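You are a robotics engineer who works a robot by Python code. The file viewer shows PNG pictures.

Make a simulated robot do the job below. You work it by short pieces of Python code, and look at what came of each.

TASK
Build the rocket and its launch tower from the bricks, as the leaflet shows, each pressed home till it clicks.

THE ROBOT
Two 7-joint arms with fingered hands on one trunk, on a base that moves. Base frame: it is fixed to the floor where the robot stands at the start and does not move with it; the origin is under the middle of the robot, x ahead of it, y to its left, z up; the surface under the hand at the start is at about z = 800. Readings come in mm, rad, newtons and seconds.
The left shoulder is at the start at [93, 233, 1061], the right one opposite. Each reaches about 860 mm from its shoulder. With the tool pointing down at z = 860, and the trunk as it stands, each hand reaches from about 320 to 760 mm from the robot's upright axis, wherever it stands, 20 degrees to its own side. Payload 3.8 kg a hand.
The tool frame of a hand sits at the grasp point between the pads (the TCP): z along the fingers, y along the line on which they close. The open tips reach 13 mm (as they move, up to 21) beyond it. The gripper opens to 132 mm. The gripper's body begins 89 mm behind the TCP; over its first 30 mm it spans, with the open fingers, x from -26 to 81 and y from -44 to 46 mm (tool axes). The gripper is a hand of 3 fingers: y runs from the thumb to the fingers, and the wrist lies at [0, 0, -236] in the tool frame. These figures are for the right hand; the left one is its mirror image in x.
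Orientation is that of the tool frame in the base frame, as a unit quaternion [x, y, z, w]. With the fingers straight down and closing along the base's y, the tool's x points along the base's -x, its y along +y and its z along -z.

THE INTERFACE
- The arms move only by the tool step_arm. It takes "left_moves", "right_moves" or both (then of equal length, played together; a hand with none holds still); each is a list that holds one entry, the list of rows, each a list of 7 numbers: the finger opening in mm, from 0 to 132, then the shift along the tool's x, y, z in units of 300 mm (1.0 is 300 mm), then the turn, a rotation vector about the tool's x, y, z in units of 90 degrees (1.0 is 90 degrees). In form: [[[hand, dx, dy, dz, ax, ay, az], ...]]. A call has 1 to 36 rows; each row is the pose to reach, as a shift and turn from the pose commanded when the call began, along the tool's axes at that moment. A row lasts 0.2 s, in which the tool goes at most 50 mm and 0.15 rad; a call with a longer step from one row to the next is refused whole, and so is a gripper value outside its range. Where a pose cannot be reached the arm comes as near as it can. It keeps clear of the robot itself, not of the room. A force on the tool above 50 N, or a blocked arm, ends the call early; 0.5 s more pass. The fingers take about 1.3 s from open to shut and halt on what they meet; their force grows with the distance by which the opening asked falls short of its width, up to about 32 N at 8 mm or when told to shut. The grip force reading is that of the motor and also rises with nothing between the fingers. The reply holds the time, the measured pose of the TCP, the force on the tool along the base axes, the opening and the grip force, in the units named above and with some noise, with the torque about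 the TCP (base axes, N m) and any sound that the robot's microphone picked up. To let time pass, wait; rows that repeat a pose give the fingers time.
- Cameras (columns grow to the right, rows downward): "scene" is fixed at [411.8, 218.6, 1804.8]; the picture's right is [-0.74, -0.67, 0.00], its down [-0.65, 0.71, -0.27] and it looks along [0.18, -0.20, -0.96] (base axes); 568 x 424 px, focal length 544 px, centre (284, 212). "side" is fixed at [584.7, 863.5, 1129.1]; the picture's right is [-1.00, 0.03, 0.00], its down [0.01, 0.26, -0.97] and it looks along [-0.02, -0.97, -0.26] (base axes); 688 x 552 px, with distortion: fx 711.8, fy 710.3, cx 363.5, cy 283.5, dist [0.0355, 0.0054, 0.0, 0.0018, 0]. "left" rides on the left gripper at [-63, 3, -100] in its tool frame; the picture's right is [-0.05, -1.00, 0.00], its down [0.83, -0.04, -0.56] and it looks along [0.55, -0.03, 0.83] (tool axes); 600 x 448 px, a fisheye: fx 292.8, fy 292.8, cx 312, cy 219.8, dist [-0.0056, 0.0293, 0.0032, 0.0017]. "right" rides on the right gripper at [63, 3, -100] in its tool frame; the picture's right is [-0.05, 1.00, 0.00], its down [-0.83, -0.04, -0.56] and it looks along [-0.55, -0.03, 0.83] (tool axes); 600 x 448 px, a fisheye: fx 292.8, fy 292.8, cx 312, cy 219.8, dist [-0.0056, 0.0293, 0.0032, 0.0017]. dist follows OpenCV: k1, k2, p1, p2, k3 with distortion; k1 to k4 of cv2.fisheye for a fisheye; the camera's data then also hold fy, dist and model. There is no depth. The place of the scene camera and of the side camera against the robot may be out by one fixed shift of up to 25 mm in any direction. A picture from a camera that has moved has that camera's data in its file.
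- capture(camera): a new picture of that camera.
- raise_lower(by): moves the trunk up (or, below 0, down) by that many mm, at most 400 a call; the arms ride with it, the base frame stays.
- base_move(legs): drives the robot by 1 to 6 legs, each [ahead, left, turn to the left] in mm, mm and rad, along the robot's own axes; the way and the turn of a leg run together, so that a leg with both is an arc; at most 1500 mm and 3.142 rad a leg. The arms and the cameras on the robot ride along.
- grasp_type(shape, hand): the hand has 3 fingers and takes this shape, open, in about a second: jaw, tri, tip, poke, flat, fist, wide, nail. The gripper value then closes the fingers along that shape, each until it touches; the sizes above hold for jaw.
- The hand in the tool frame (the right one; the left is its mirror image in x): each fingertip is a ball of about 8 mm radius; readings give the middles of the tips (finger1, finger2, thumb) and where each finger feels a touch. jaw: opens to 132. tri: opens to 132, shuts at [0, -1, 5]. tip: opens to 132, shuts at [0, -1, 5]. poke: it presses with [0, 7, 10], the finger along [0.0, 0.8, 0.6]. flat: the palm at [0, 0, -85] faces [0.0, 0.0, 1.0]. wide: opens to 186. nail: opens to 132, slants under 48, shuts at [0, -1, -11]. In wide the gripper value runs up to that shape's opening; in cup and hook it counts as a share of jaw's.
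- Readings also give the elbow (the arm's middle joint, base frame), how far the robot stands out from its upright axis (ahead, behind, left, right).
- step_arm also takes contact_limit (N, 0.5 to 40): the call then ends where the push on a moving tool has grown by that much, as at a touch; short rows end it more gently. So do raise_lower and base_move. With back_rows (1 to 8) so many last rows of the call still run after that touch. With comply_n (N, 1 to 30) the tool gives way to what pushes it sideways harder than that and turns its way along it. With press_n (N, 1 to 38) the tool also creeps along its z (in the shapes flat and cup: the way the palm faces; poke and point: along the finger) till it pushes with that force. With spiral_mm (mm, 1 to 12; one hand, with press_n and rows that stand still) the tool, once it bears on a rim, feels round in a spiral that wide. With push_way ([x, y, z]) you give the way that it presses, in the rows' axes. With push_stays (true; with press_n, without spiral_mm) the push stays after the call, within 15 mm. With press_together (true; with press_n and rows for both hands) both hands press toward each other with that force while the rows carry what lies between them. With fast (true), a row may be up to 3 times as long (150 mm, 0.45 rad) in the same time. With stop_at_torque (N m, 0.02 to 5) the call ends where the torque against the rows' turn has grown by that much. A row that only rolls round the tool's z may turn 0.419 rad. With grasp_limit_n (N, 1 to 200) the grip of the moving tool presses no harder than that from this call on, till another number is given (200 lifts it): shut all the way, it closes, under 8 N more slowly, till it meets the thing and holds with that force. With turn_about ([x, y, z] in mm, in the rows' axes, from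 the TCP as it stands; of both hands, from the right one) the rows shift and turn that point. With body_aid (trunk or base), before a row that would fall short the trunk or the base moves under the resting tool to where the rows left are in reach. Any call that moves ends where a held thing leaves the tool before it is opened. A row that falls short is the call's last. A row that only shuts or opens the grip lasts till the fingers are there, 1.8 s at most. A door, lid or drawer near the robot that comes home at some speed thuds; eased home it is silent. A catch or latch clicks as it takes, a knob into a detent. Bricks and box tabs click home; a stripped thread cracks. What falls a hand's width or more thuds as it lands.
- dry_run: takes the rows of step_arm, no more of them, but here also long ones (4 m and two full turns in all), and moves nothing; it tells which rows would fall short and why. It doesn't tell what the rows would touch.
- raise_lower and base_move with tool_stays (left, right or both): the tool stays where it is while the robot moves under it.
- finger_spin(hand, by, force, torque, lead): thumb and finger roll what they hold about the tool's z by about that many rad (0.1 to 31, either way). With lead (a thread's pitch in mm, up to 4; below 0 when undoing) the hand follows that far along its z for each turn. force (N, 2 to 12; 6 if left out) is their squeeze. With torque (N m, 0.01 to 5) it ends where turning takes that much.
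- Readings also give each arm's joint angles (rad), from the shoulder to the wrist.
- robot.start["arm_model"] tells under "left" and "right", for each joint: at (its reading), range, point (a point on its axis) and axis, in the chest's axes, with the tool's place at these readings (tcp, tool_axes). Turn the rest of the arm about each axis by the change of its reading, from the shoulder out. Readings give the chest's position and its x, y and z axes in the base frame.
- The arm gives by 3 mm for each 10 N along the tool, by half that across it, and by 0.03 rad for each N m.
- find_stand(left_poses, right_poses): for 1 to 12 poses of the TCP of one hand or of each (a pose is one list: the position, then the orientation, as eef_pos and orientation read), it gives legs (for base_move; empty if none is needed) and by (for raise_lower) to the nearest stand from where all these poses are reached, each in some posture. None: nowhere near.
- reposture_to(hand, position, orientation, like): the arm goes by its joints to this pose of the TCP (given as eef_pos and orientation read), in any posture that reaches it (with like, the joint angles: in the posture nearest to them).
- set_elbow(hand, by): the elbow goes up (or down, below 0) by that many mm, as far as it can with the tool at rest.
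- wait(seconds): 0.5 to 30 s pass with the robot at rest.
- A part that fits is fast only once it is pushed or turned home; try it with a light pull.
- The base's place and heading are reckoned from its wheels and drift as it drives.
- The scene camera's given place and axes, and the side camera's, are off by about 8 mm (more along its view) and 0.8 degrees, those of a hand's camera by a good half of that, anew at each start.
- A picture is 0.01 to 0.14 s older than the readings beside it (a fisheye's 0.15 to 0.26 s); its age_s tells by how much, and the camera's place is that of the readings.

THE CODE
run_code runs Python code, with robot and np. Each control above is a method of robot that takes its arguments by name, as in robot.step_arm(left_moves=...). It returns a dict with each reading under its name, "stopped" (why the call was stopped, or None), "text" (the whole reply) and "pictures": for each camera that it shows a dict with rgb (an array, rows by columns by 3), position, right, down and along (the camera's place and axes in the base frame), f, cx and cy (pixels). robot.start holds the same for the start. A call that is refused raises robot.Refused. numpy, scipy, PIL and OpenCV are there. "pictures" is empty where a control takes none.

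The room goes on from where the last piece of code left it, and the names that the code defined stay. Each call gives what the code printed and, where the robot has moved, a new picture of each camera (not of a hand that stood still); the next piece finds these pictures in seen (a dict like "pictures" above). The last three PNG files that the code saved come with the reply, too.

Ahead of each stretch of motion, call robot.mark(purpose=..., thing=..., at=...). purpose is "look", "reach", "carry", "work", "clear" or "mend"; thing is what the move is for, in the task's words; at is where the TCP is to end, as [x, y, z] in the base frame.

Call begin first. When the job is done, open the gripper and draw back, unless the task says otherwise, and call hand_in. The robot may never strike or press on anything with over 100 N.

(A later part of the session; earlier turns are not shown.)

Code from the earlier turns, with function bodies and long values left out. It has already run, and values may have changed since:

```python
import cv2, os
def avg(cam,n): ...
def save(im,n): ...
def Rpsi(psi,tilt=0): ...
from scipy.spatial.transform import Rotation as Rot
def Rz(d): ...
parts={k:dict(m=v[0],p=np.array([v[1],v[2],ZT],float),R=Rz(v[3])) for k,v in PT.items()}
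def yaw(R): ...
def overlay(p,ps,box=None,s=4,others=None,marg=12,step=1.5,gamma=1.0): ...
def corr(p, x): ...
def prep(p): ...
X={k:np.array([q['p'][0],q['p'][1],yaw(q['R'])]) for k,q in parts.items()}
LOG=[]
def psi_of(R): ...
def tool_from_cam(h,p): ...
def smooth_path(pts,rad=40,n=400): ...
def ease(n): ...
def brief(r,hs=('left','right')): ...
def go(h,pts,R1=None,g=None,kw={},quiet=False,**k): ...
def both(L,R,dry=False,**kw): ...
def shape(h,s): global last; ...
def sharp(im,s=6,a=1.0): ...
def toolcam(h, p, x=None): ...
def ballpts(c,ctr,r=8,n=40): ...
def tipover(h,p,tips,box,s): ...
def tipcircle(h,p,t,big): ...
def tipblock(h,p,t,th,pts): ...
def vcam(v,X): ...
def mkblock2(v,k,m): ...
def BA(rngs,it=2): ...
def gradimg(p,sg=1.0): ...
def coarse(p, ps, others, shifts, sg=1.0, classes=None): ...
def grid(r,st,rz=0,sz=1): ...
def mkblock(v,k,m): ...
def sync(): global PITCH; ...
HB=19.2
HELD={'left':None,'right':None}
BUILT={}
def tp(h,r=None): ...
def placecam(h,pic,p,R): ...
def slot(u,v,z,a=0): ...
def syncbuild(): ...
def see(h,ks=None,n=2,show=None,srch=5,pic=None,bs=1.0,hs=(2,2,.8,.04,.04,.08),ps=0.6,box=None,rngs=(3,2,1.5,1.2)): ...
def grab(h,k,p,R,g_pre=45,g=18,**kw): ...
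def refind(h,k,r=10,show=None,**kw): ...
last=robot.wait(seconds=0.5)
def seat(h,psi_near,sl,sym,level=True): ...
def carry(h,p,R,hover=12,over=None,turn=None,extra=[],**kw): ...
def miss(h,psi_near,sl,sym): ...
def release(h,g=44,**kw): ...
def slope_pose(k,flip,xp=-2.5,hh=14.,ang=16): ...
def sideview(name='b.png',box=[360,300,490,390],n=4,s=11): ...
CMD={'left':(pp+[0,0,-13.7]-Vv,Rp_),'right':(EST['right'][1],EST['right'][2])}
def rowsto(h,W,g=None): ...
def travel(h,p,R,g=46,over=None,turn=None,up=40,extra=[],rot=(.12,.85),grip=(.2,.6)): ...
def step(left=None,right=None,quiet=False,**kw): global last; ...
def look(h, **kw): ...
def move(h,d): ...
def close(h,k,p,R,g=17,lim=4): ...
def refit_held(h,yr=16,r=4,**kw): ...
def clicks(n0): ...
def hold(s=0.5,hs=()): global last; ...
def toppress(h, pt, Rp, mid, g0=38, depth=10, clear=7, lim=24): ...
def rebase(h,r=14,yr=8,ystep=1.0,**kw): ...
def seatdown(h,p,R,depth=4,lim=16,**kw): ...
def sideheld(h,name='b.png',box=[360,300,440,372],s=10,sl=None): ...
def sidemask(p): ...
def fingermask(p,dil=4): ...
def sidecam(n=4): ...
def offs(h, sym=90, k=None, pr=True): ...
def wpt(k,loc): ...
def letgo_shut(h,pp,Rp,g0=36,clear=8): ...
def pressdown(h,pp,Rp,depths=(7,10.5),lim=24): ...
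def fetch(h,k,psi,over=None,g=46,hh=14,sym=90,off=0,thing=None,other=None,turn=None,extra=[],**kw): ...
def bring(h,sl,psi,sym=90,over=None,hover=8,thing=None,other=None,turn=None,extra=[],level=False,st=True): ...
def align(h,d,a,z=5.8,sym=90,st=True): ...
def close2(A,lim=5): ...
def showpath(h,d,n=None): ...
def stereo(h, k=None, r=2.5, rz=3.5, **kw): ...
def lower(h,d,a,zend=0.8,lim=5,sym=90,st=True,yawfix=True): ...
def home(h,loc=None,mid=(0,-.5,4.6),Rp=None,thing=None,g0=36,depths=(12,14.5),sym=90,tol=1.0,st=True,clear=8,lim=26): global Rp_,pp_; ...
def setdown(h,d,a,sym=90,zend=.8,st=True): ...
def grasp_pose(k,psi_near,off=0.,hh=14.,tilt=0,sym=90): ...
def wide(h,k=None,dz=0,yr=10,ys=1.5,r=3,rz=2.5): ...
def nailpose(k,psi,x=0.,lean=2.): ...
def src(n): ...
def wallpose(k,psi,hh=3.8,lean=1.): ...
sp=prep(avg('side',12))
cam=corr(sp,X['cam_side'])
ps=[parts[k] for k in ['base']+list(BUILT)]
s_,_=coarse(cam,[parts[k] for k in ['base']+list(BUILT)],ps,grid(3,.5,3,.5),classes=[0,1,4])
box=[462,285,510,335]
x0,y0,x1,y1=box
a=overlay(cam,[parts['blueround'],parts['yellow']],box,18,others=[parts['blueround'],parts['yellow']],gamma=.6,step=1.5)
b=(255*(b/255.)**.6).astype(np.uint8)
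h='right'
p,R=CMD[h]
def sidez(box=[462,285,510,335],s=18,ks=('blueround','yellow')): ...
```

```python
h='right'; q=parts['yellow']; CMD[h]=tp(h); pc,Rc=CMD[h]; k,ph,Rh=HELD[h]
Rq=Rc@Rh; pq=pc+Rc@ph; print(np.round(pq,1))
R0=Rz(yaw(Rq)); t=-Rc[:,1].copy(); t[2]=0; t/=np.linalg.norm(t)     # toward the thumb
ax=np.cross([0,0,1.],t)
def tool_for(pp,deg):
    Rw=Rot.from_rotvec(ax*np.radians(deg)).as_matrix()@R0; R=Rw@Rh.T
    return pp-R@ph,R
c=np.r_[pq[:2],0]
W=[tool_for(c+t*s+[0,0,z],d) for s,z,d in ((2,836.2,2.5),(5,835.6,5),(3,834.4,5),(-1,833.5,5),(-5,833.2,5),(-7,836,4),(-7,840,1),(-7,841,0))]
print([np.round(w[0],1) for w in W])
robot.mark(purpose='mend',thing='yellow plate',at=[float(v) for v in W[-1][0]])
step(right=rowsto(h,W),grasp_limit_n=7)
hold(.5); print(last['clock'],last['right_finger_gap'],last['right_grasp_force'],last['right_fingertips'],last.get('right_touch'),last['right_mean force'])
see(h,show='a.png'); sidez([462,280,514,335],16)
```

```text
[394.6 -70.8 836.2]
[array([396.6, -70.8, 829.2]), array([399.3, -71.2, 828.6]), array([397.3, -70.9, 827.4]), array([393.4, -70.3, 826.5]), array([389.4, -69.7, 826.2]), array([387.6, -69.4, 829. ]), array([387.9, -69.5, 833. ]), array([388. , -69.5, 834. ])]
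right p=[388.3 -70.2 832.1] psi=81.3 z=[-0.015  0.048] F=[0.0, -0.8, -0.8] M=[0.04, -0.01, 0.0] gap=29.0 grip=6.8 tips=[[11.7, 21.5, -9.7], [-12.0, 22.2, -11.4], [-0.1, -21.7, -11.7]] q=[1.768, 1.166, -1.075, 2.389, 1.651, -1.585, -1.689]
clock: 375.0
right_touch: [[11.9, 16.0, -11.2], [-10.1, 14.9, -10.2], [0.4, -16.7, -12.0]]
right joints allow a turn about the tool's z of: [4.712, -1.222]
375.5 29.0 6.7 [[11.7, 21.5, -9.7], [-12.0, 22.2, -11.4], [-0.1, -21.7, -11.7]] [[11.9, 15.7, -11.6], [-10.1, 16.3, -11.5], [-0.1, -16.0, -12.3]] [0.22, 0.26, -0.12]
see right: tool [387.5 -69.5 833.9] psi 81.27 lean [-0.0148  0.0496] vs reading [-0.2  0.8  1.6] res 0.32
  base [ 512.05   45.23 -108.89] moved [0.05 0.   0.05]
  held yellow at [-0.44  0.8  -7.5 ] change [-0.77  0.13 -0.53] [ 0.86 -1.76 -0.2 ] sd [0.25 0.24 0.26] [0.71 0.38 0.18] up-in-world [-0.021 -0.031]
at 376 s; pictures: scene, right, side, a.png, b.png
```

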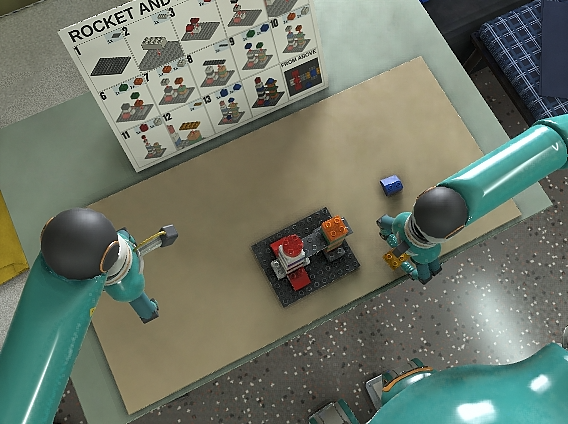

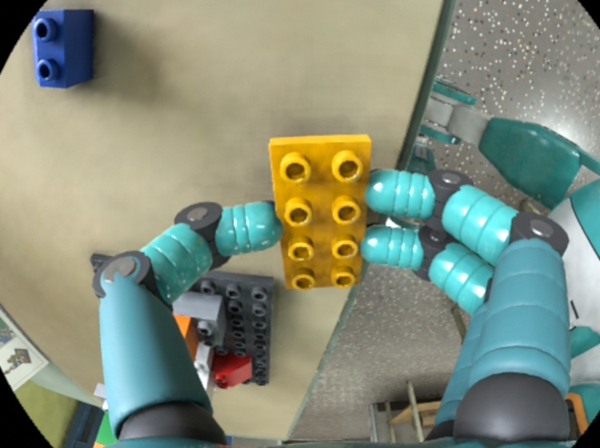

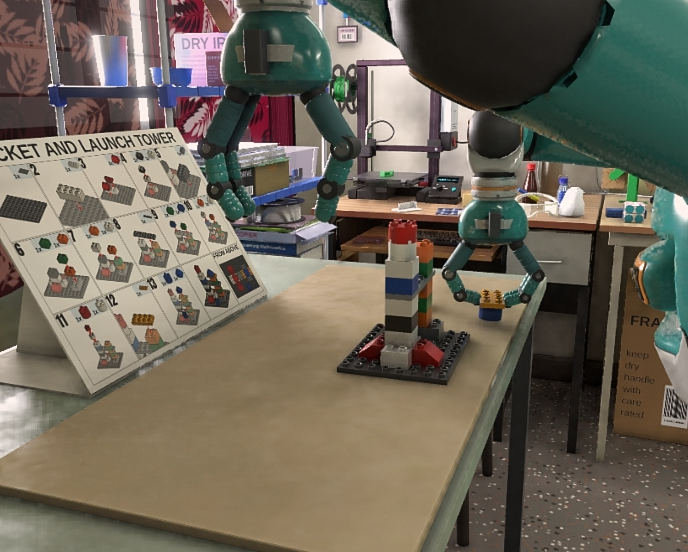

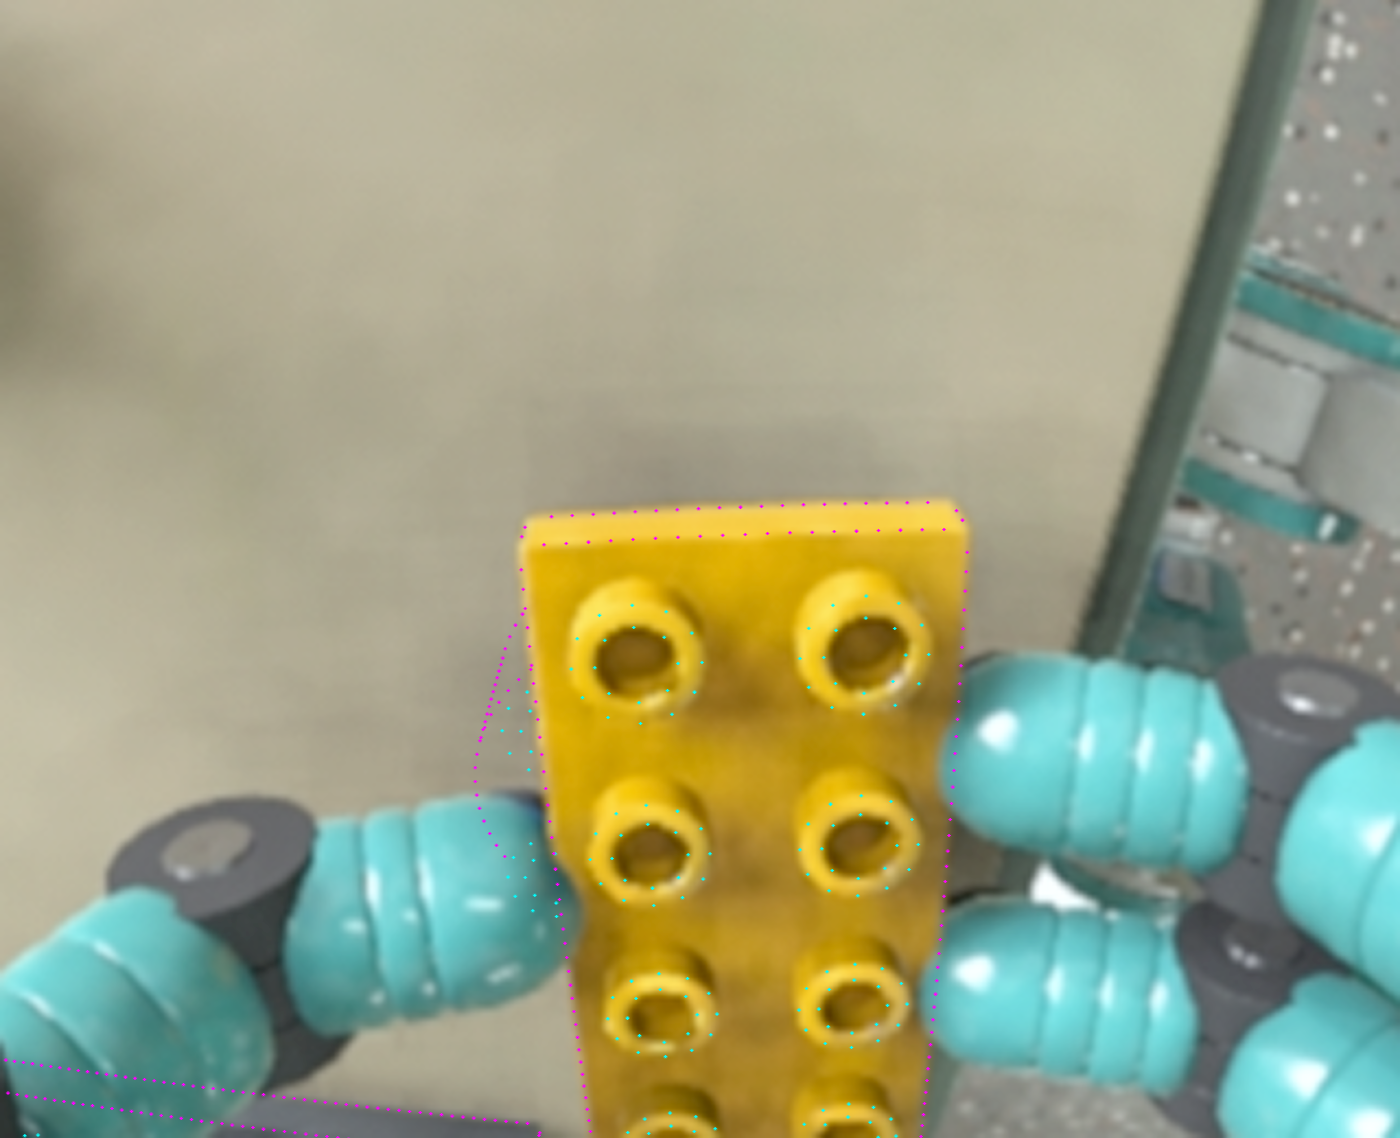

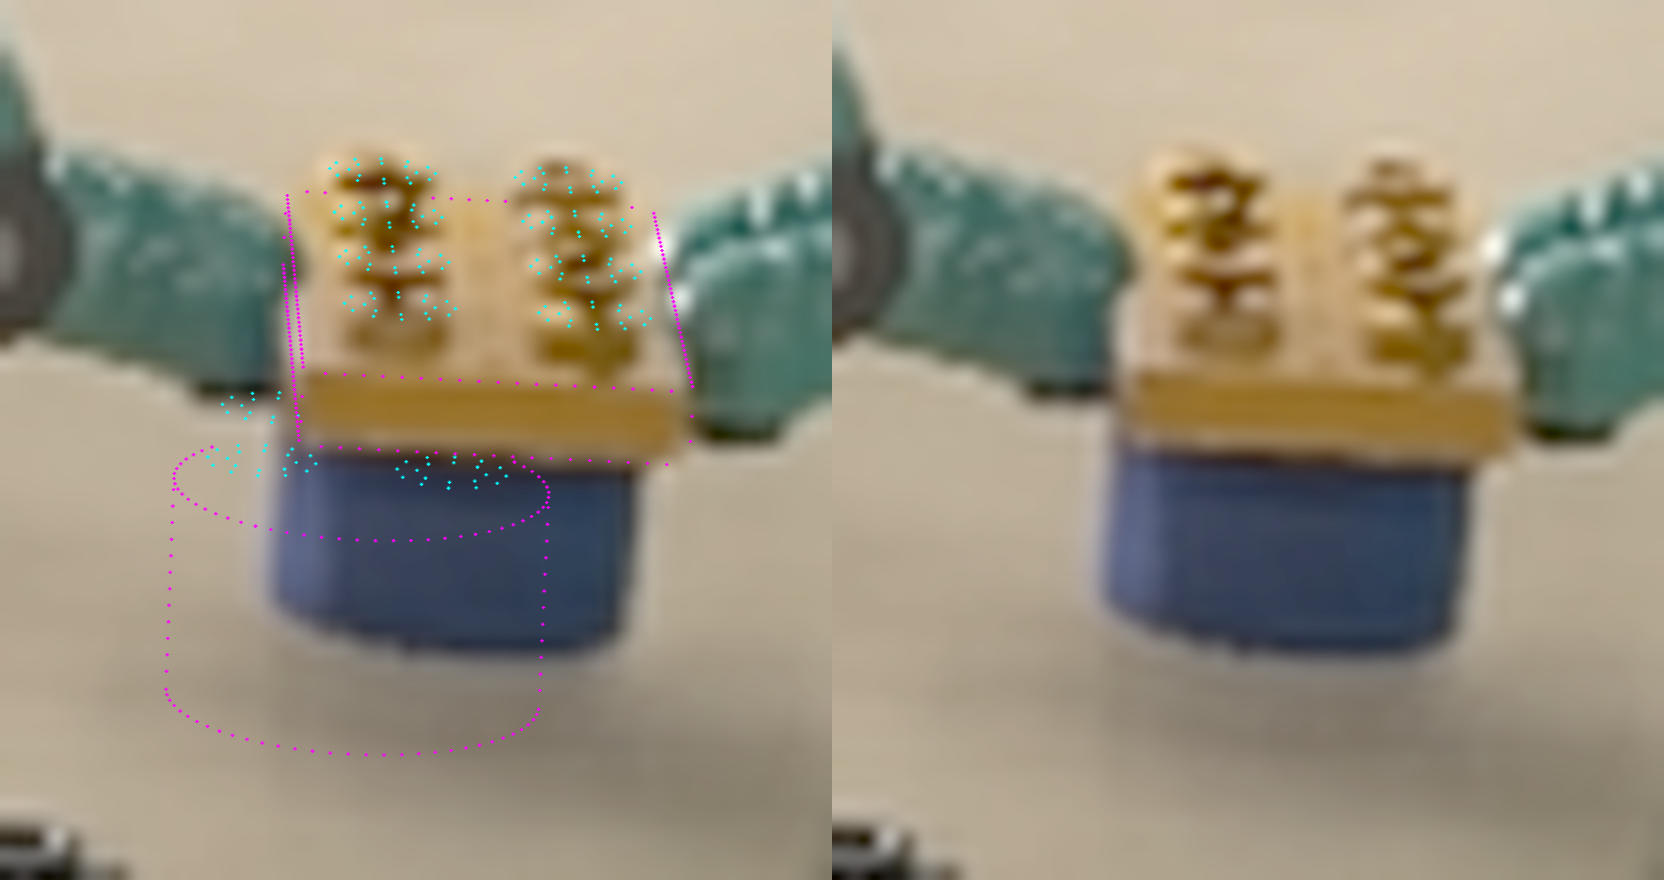

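```python
h='right'; CMD[h]=tp(h); k,ph,Rh=HELD[h]; b=parts['base']
Uu=b['R']@[1,0,0]; Vv=b['R']@[0,1,0]
def uv(u,v,z): return np.r_[(b['p']+Uu*(u-5)*16+Vv*(v-4)*16)[:2],z]
def plate_tool(pp,ya):
    k,ph,Rh=HELD['right']; R=Rz(ya)@Rh.T
    return pp-R@ph,R
ya=yaw(parts['yellow']['R']); yb=yaw(b['R'])-90
pR,RR=plate_tool(uv(11.12,.5,835.2),yb); print(ya,yb,np.round(pR,1),psi_of(RR))
dR=dict(pts=[pR+Uu*16+[0,0,4],pR],R1=RR,rot=(0,.8),rad=12)
RL=Rpsi(yaw(b['R'])); pL=uv(.5,.5,821.1+8)-RL@[-12,8,5]; print(np.round(pL,1))
dL=dict(pts=[uv(-4.5,.2,905),pL-Uu*6+[0,0,28],pL+[0,0,5]],R1=RL,g=0,grip=(.1,.6))
showpath('right',dR); print(); showpath('left',dL)
r=both(dL,dR,dry=True); print(r['text'][:600] if isinstance(r,dict) else r)
```

```text
-99.54820285369021 -198.88612325902758 [426.9 -29.7 827.7] -18.11283999502929
[478.7 145.4 834.1]
[388.6 -68.7 833.8] 12 78
[391.1 -66.9 833.7] 12 72
[394.2 -64.7 833.5] 12 63
[397.3 -62.4 833.3] 12 55
[400.4 -60.2 833.1] 12 47
[403.5 -58.  832.9] 12 39
[406.6 -55.7 832.7] 12 31
[409.7 -53.5 832.5] 12 23
[412.8 -51.2 832.2] 12 14
[415.7 -48.8 831.9] 12 6
[418.3 -46.1 831.5] 12 -2
[420.7 -43.2 831. ] 12 -10
[422.7 -40.  830.3] 12 -18
[424.4 -36.6 829.5] 12 -18
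[425.7 -33.2 828.6] 12 -18
[426.6 -30.6 827.9] 12 -18
[426.9 -29.7 827.7] 12 -18

[ 629.7  265.4 1020.6] 60 -109
[606.7 255.  999.4] 52 -109
[578.5 242.3 973.6] 36 -109
[550.3 229.7 947.7] 19 -109
[522.4 216.4 921.8] 2 -109
[500.1 195.  896.2] 0 -109
[486.6 165.9 872. ] 0 -109
[479.8 148.6 849.5] 0 -109
[478.7 145.4 839.1] 0 -109
every row is in reach
left fingertips at the last pose, as now bent (base frame): [[512.0, 122.0, 833.0], [520.0, 145.0, 833.0], [443.0, 158.0, 833.0]]
right fingertips at the last pose, as now bent (base frame): [[423.0, -6.0, 838.0], [446.0, -13.0, 839.0], [421.0, -51.0, 838.0]]
None
at 376 s; pictures: scene, side
```

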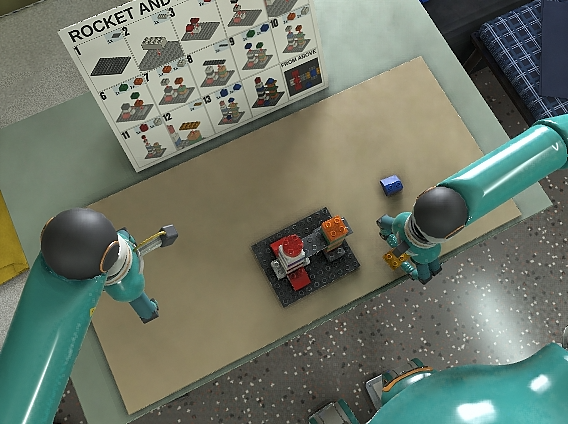

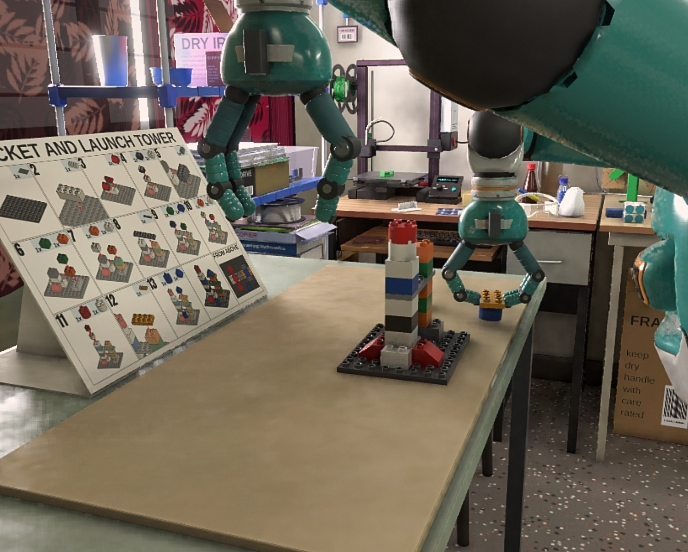

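```python
robot.mark(purpose='mend',thing='blue round brick',at=[float(v) for v in pR])
both(dL,dR); hold(.5)
print(last['right_finger_gap'],last['right_grasp_force'],last.get('right_touch'))
parts['blueround']['p']=np.array([300.,-400,810.5])   # out of the fits while it hangs under the plate
look('right',show='a.png'); look('left',show='b.png')
b=parts['base']; Uu=b['R']@[1,0,0]; Vv=b['R']@[0,1,0]; q=parts['yellow']
def touv(p): d=p-b['p']; return np.round([d@Uu/16+5,d@Vv/16+4,p[2]],2)
print('round bottom',touv(q['p']+q['R']@[0,0,-22.5]),'plate',touv(q['p']),np.round(np.degrees((b['R'].T@q['R'])[:2,2]),1))
pl,Rl=tp('left'); print('left tips',[touv(pl+Rl@np.array(t)) for t in last['left_fingertips']])
```

```text
left p=[479.3 144.8 836.4] psi=-109.1 z=[0. 0.] F=[0.1, -0.3, -0.3] M=[0.0, 0.01, -0.03] gap=0.1 grip=15.1 tips=[[-12.3, 1.9, 3.9], [12.3, 1.1, 4.1], [1.0, -2.8, 1.4]] q=[2.016, 1.096, -1.34, 2.313, -1.478, 1.477, -1.477]
right p=[427.4 -30.6 827.1] psi=-18.2 z=[0.024 0.037] F=[-0.6, 0.3, 0.4] M=[0.02, -0.01, -0.01] gap=27.9 grip=7.2 tips=[[12.4, 22.3, -10.2], [-12.0, 22.2, -11.4], [-0.1, -23.2, -11.0]] q=[1.822, 0.981, -1.138, 2.265, 1.564, -1.6, 0.103]
clock: 379.3
right_touch: [[12.3, 16.3, -10.7], [-11.1, 16.9, -10.0], [0.0, -15.4, -11.6]]
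left joints allow a turn about the tool's z of: [1.396, -4.538]
right joints allow a turn about the tool's z of: [2.793, -2.967]
27.9 6.5 [[12.1, 15.9, -11.4], [-10.9, 15.7, -11.2], [0.0, -16.3, -10.6]]
see right: tool [427.2 -30.7 828. ] psi -18.20 lean [0.0257 0.0384] vs reading [-0.1 -1.3  0.6] res 0.35
  base [ 512.09   45.83 -108.89] moved [ 0.03  0.6  -0.01]
  held yellow at [-0.25  0.47 -7.43] change [0.44 0.2  0.08] [-2.44  1.17  0.19] sd [0.27 0.21 0.27] [0.62 0.37 0.18] up-in-world [ 0.005 -0.053]
  vs commanded [ 0.3 -1.   0.4] [ 0.35 -0.07 -0.08]
see left: tool [478.9 144.8 839. ] psi -108.99 lean [-0.0001 -0.001 ] vs reading [0.3 0.1 2.6] res 0.29
  base [ 511.81   45.7  -108.98] moved [-0.28 -0.13 -0.09]
  vs commanded [ 0.2 -0.6 -0.1] [-0.06  0.01 -0.11]
round bottom [1.1160e+01 5.3000e-01 8.1301e+02] plate [1.1230e+01 5.6000e-01 8.3548e+02] [2.8 1.3]
left tips [array([5.8000e-01, 1.6000e-01, 8.3516e+02]), array([-9.6000e-01,  1.1000e-01,  8.3493e+02]), array([-2.5000e-01, -1.4000e-01,  8.3765e+02])]
at 380 s; pictures: scene, right, left, side, a.png, b.png
```

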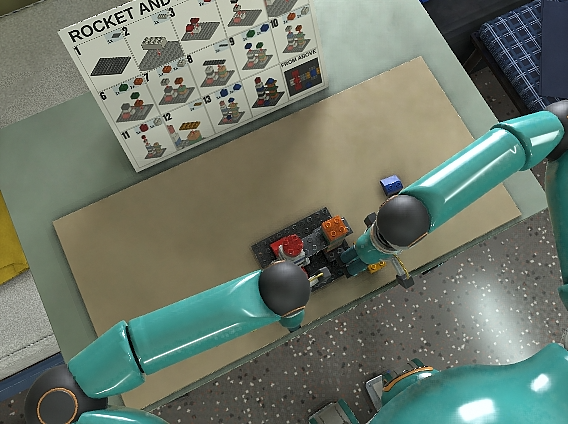

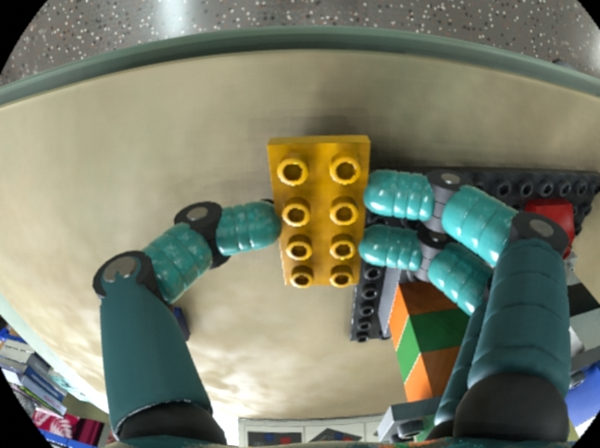

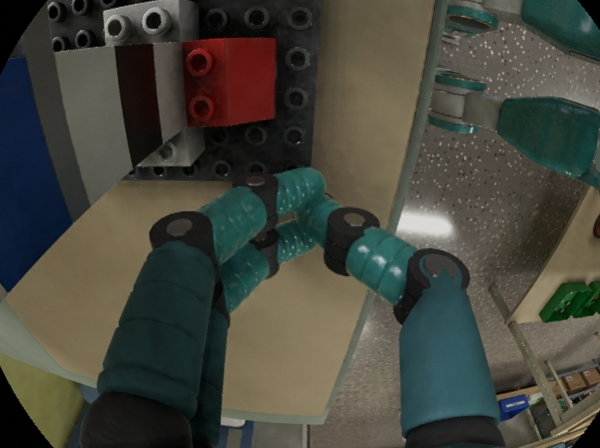

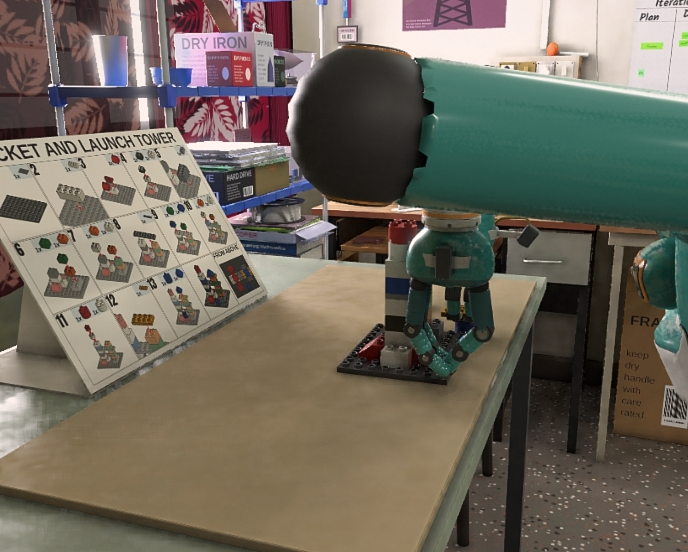

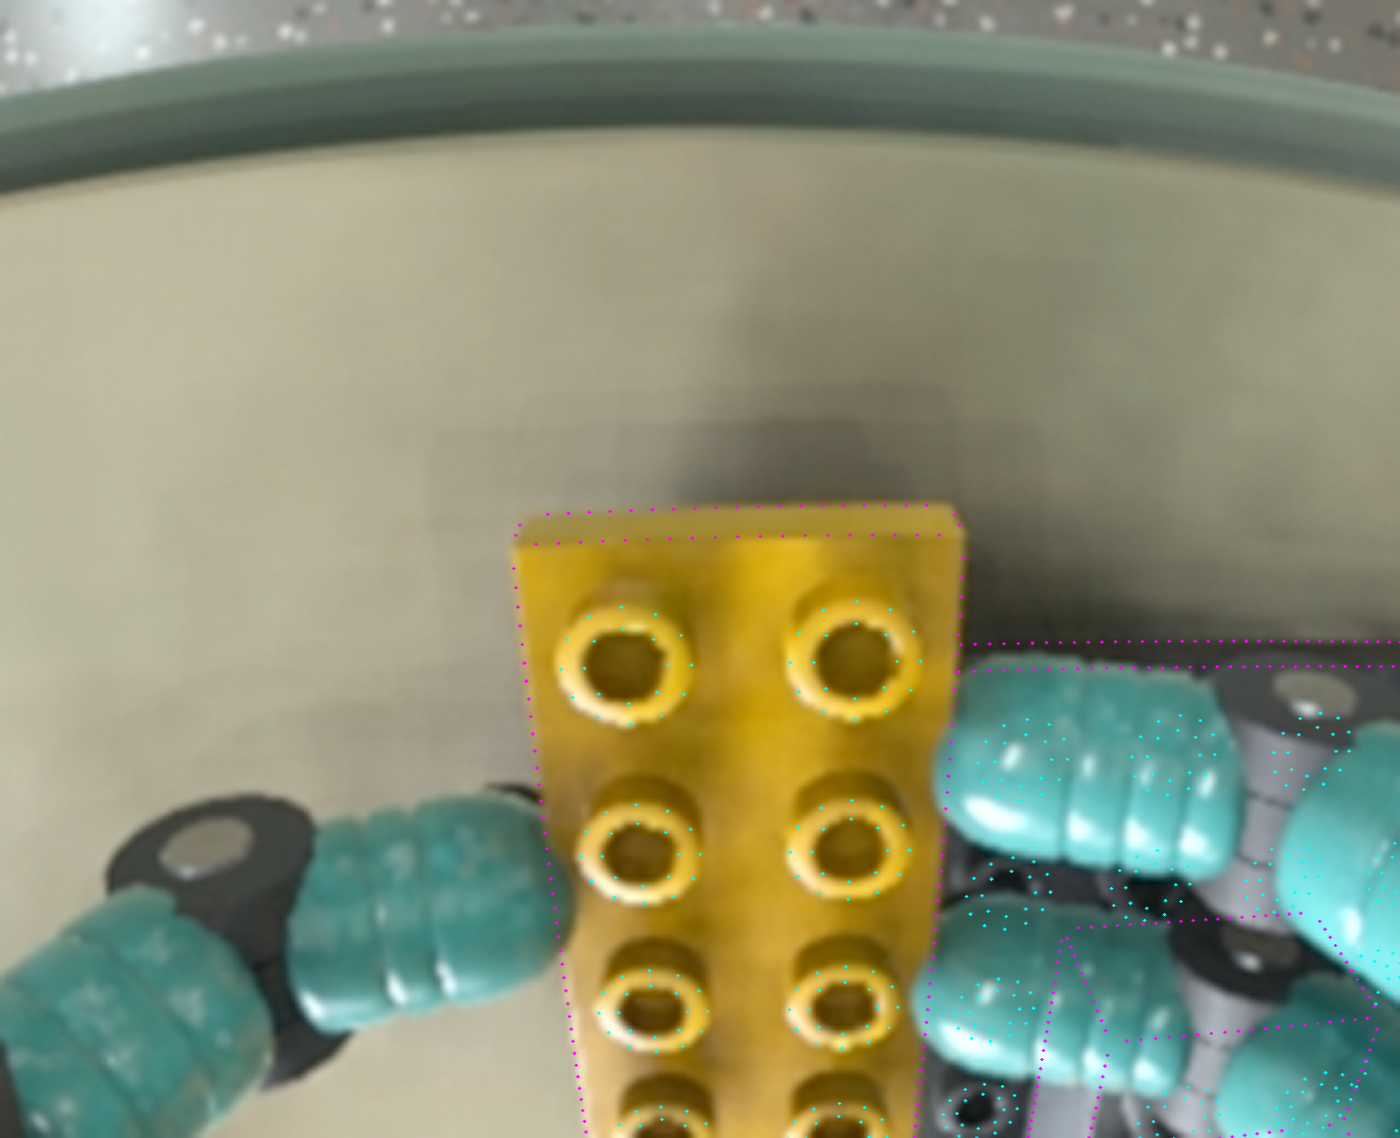

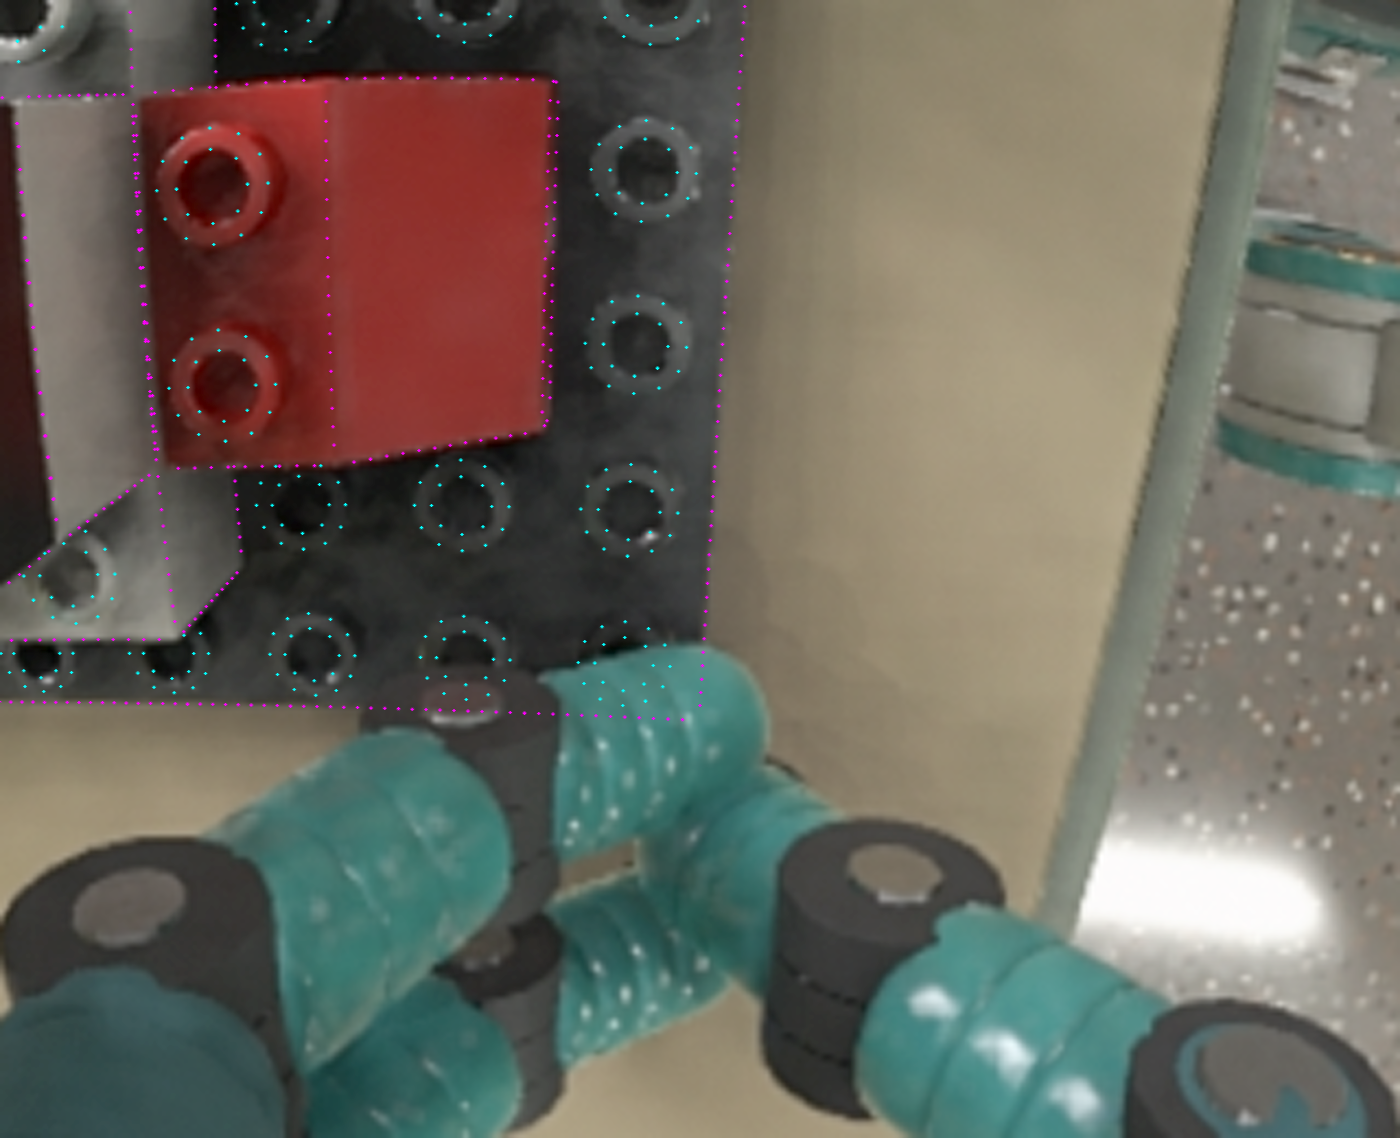

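```python
pl,Rl=CMD['left']; tipL=np.array(last['left_fingertips'][0])
pp=uv(.5,.5,821.1+7.7)-Rl@tipL
robot.mark(purpose='mend',thing='base plate',at=[float(v) for v in pp])
step(left=rowsto('left',[(pp+[0,0,z],Rl) for z in (4,1.5,0,-1.5,-3,-4)]),contact_limit=7)
hold(.5); print(last['left_mean force'],last.get('left_touch'))
look('right',show=None)
b=parts['base']; Uu=b['R']@[1,0,0]; Vv=b['R']@[0,1,0]; q=parts['yellow']
print('round bottom',touv(q['p']+q['R']@[0,0,-22.5]),'plate',touv(q['p']),np.round(np.degrees((b['R'].T@q['R'])[:2,2]),1))
```

```text
left p=[487.  144.  831.3] psi=-108.8 z=[ 0.001 -0.004] F=[0.1, 0.5, 2.3] M=[-0.03, 0.02, 0.0] gap=0.1 grip=14.7 tips=[[-12.3, 1.9, 3.9], [12.3, 1.1, 4.1], [1.0, -2.8, 1.4]] q=[2.0, 1.1, -1.342, 2.297, -1.497, 1.471, -1.497]
clock: 381.5
right_touch: [[11.9, 15.4, -9.9], [-10.9, 15.4, -10.4], [0.6, -14.7, -11.6]]
left joints allow a turn about the tool's z of: [1.396, -4.538]
stopped in row 6 (left hand): the force on the tool changed by as much as was asked; the commanded pose now lies on the row's line, as far along as the tool got
[0.51, -0.14, 1.84] None
see right: tool [427.1 -30.6 828. ] psi -18.19 lean [0.0255 0.0384] vs reading [-0.2 -1.1  0.6] res 0.39
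  base [ 512.02   46.07 -108.89] moved [0.21 0.37 0.09]
  held yellow at [-0.5   1.15 -7.36] change [-0.56  0.45  0.06] [ 1.08 -1.44 -0.22] sd [0.28 0.26 0.28] [0.74 0.4  0.22] up-in-world [-0.013 -0.027]
  vs commanded [-0.1  0.1 -0.1] [0.   0.01 0.  ]
round bottom [1.1160e+01 5.6000e-01 8.1287e+02] plate [1.1200e+01 5.5000e-01 8.3536e+02] [ 1.7 -0.2]
at 384 s; pictures: scene, left, side
```

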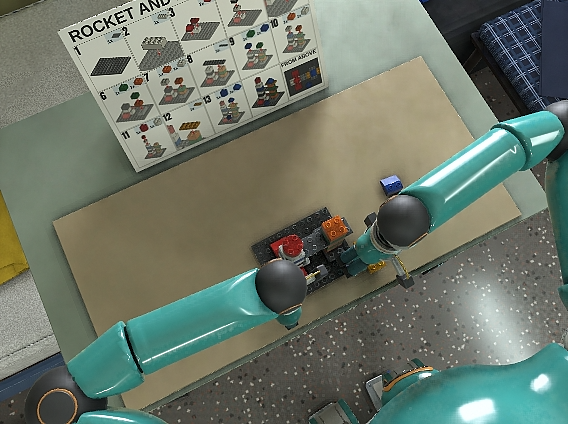

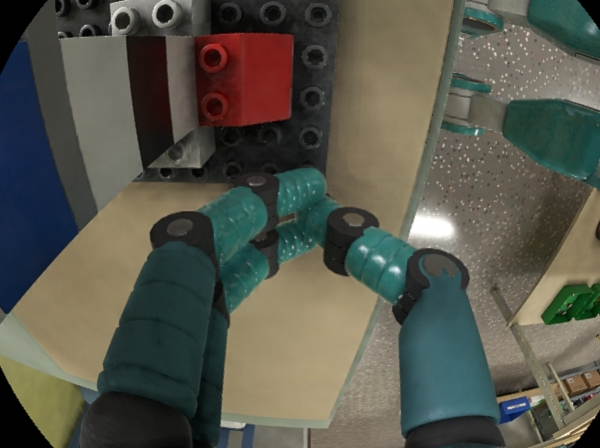

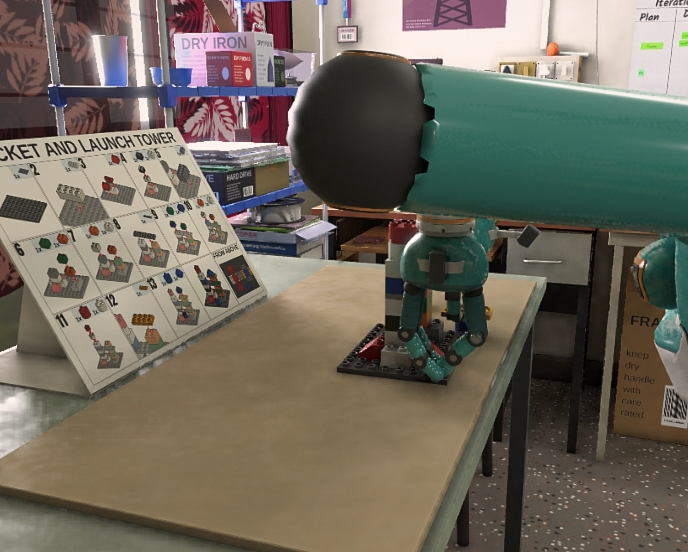

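```python
h='right'; k,ph,Rh=HELD[h]; yb=yaw(b['R'])-90
u0=10+15.8/16
W=[plate_tool(uv(u0-o/16,.55,835.0+z),yb) for o,z in ((-1.8,0),(-.5,0),(1.6,0),(3.2,0),(3.2,2.4),(.5,5),(-1.5,8))]
pl,Rl=CMD['left']
rl=rowsto('left',[(pl-[0,0,z],Rl) for z in (2,2.6,2.6,2.6,2.6,2.6,2.6)])
robot.mark(purpose='mend',thing='blue round brick',at=[float(v) for v in W[-1][0]])
step(left=rl,right=rowsto(h,W),grasp_limit_n=9)
hold(.5); print(last['left_mean force'],last['right_mean force'],last['right_finger_gap'],last['right_grasp_force'],last.get('right_touch'))
look('right',show='a.png')
sp=prep(avg('side',10)); x0,y0,x1,y1=[435,295,485,345]
bb=cv2.resize(sp['rgb'][y0:y1,x0:x1],None,fx=18,fy=18,interpolation=cv2.INTER_LANCZOS4); save((255*(bb/255.)**.6).astype(np.uint8),'b.png')
```

```text
left p=[484.7 143.7 831.7] psi=-109.0 z=[ 0.005 -0.007] F=[1.6, 0.6, 6.0] M=[-0.04, -0.01, -0.02] gap=0.1 grip=8.5 tips=[[-11.3, 2.1, 2.7], [12.3, 1.1, 4.1], [0.1, -4.4, 2.4]] q=[1.998, 1.1, -1.342, 2.299, -1.503, 1.47, -1.496]
right p=[427.8 -28.6 835. ] psi=-18.1 z=[0.012 0.014] F=[-0.2, 0.3, 0.5] M=[-0.01, -0.01, 0.01] gap=28.0 grip=8.7 tips=[[11.9, 22.9, -11.7], [-12.0, 22.2, -11.4], [0.2, -22.1, -11.7]] q=[1.848, 0.96, -1.138, 2.246, 1.59, -1.634, 0.112]
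clock: 386.2
right_touch: [[12.0, 15.3, -11.4], [-10.9, 16.0, -11.4], [-0.6, -15.9, -11.9]]
left joints allow a turn about the tool's z of: [1.396, -4.538]
right joints allow a turn about the tool's z of: [2.793, -2.967]
[1.2, 0.36, 6.06] [-0.2, -0.06, 0.06] 28.0 9.2 [[12.2, 15.6, -11.2], [-10.9, 16.4, -11.0], [-0.1, -16.3, -12.2]]
see right: tool [427.9 -28.9 835.5] psi -18.21 lean [0.0122 0.0139] vs reading [ 0.1 -0.5  0.6] res 0.35
  base [ 512.13   46.11 -108.88] moved [0.12 0.04 0.01]
  held yellow at [-0.5   0.58 -7.67] change [ 0.06 -0.73 -0.33] [0.75 0.22 0.39] sd [0.27 0.23 0.27] [0.66 0.38 0.19] up-in-world [0.008 0.008]
  vs commanded [ 0.3  0.1 -0.1] [ 0.16  0.03 -0.03]
at 387 s; pictures: scene, right, side, a.png, b.png
```

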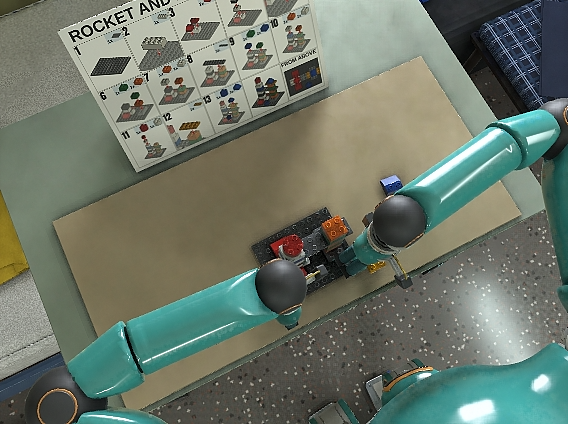

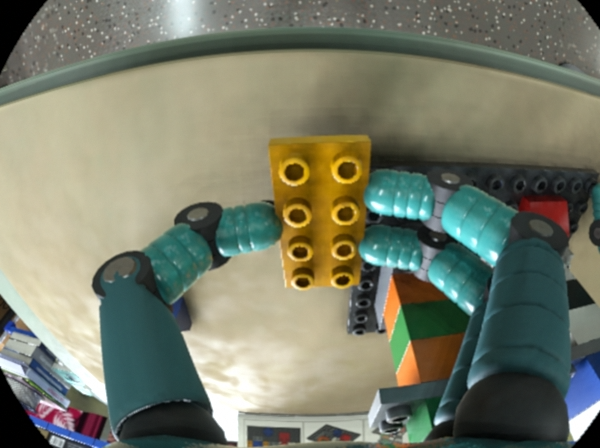

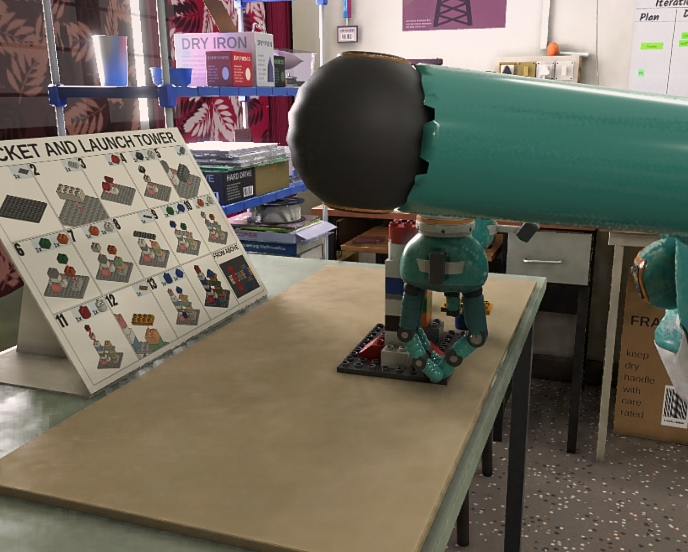

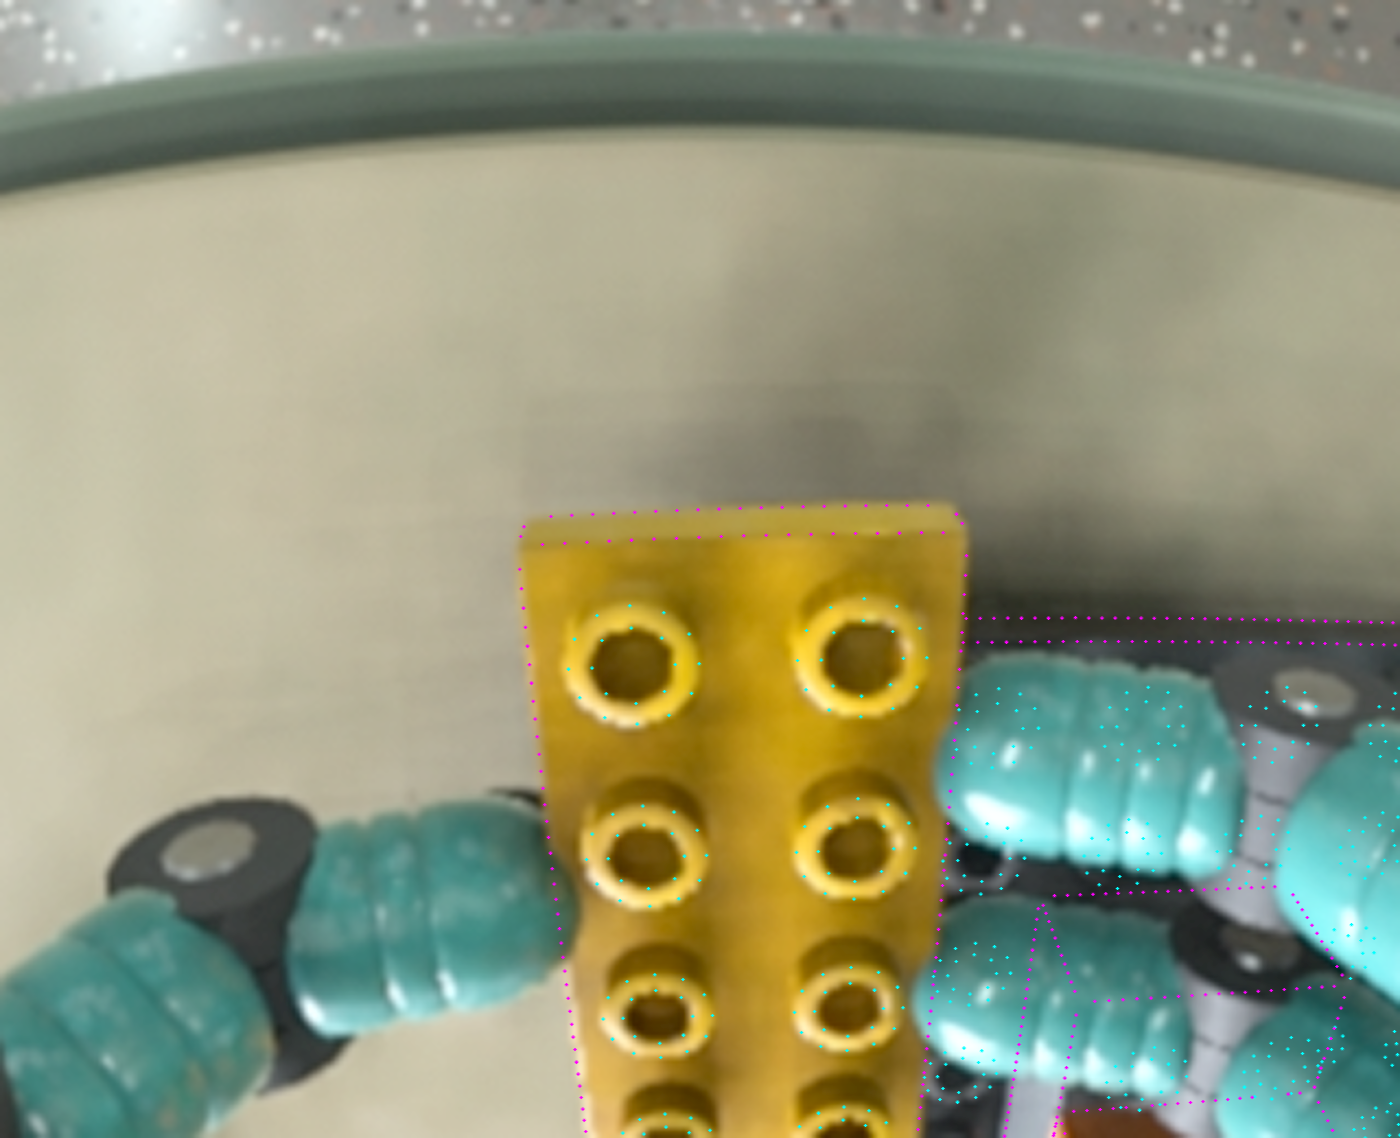

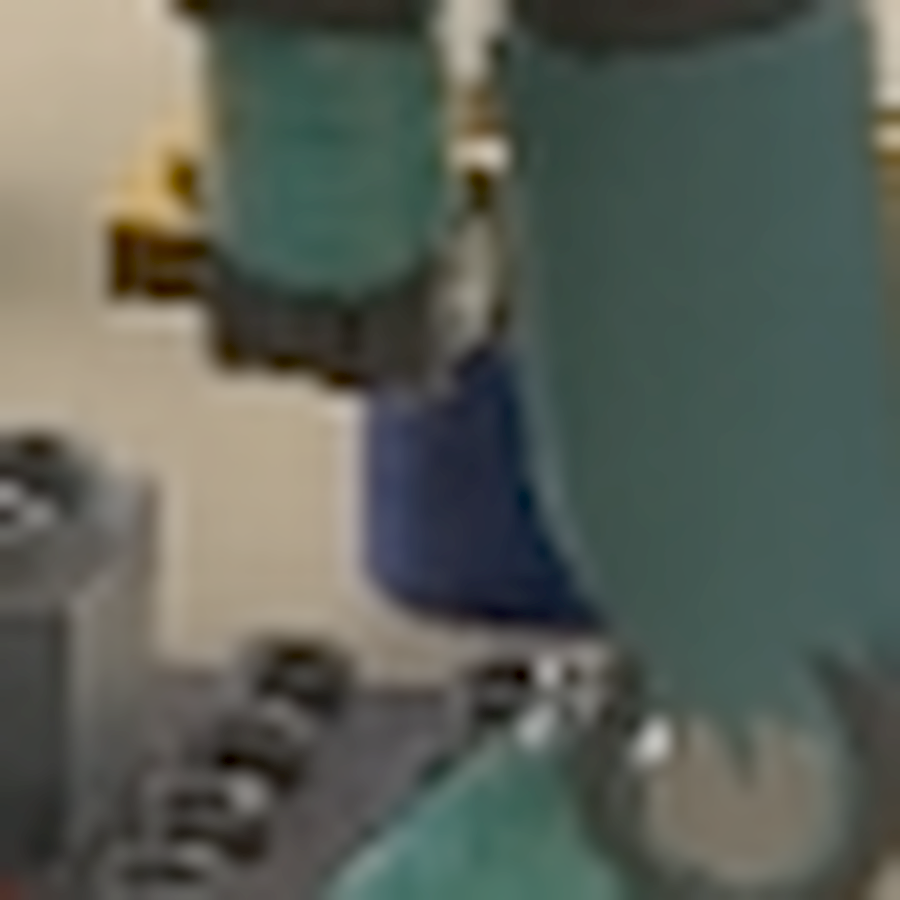

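```python
q=parts['yellow']; rb=parts['blueround']
sp=prep(avg('side',12)); cam=corr(sp,X['cam_side']); cam['position']=cam['position']-np.array([1,2,-1.5])
box=[436,298,494,340]; ims=[]
for dz in (22.5,19.2):
    r_=dict(m=rb['m'],p=q['p']+q['R']@[0,0,-dz],R=q['R']); P=[q,r_,parts['base'],parts['gray24']]
    ims.append(overlay(cam,P,box,15,others=P,gamma=.6,step=1.5))
save(np.hstack(ims),'b.png')
for i,l in enumerate(LOG):
    if 'heard:' in l['text'] or l['stopped']:
        print(i,l['clock'],[np.round(l[h+'_ft_force'],0).tolist() for h in('left','right')],str(l['stopped'])[:50],l['text'].split('heard:')[1].splitlines()[0][:70] if 'heard:' in l['text'] else '')
```

```text
1 10.9 [[0.0, 0.0, -1.0], [0.0, 0.0, 1.0]] stopped in row 5 (right hand): the held thing left 
20 54.0 [[1.0, -1.0, 9.0], [0.0, 0.0, 0.0]] None  click
31 81.0 [[4.0, 3.0, 17.0], [0.0, -0.0, -0.0]] None  click
47 97.9 [[1.0, 0.0, -0.0], [0.0, -0.0, 1.0]] stopped in row 8 (right hand): the force on the to 
51 104.8 [[-1.0, -0.0, 0.0], [0.0, -1.0, 15.0]] None  click
61 121.8 [[-0.0, 0.0, -0.0], [4.0, -3.0, 19.0]] None  click
73 142.4 [[-1.0, -1.0, 1.0], [-0.0, -1.0, 22.0]] None  click
86 162.6 [[0.0, 0.0, -1.0], [-2.0, -1.0, 20.0]] None  click
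92 180.7 [[1.0, 1.0, 20.0], [1.0, -0.0, 0.0]] None  click
101 195.3 [[2.0, 1.0, 19.0], [0.0, -0.0, 0.0]] None  click
107 207.6 [[-0.0, 0.0, 1.0], [-1.0, -0.0, 19.0]] None  click
123 237.7 [[2.0, 3.0, 25.0], [0.0, -0.0, 1.0]] None  click
134 255.0 [[1.0, 2.0, 21.0], [-0.0, -0.0, 1.0]] None  click
142 270.0 [[-0.0, 0.0, 1.0], [1.0, 0.0, 15.0]] None  click
150 289.2 [[0.0, -0.0, 20.0], [-0.0, 1.0, -1.0]] None  click
161 306.1 [[-1.0, 2.0, 18.0], [1.0, 1.0, 1.0]] None  click
171 322.2 [[1.0, 1.0, 20.0], [-0.0, 0.0, -0.0]] None  click
183 341.5 [[1.0, 3.0, 19.0], [-1.0, 0.0, 0.0]] None  click
214 381.5 [[0.0, 0.0, 2.0], [-0.0, -0.0, -0.0]] stopped in row 6 (left hand): the force on the too
at 387 s; pictures: b.png
```

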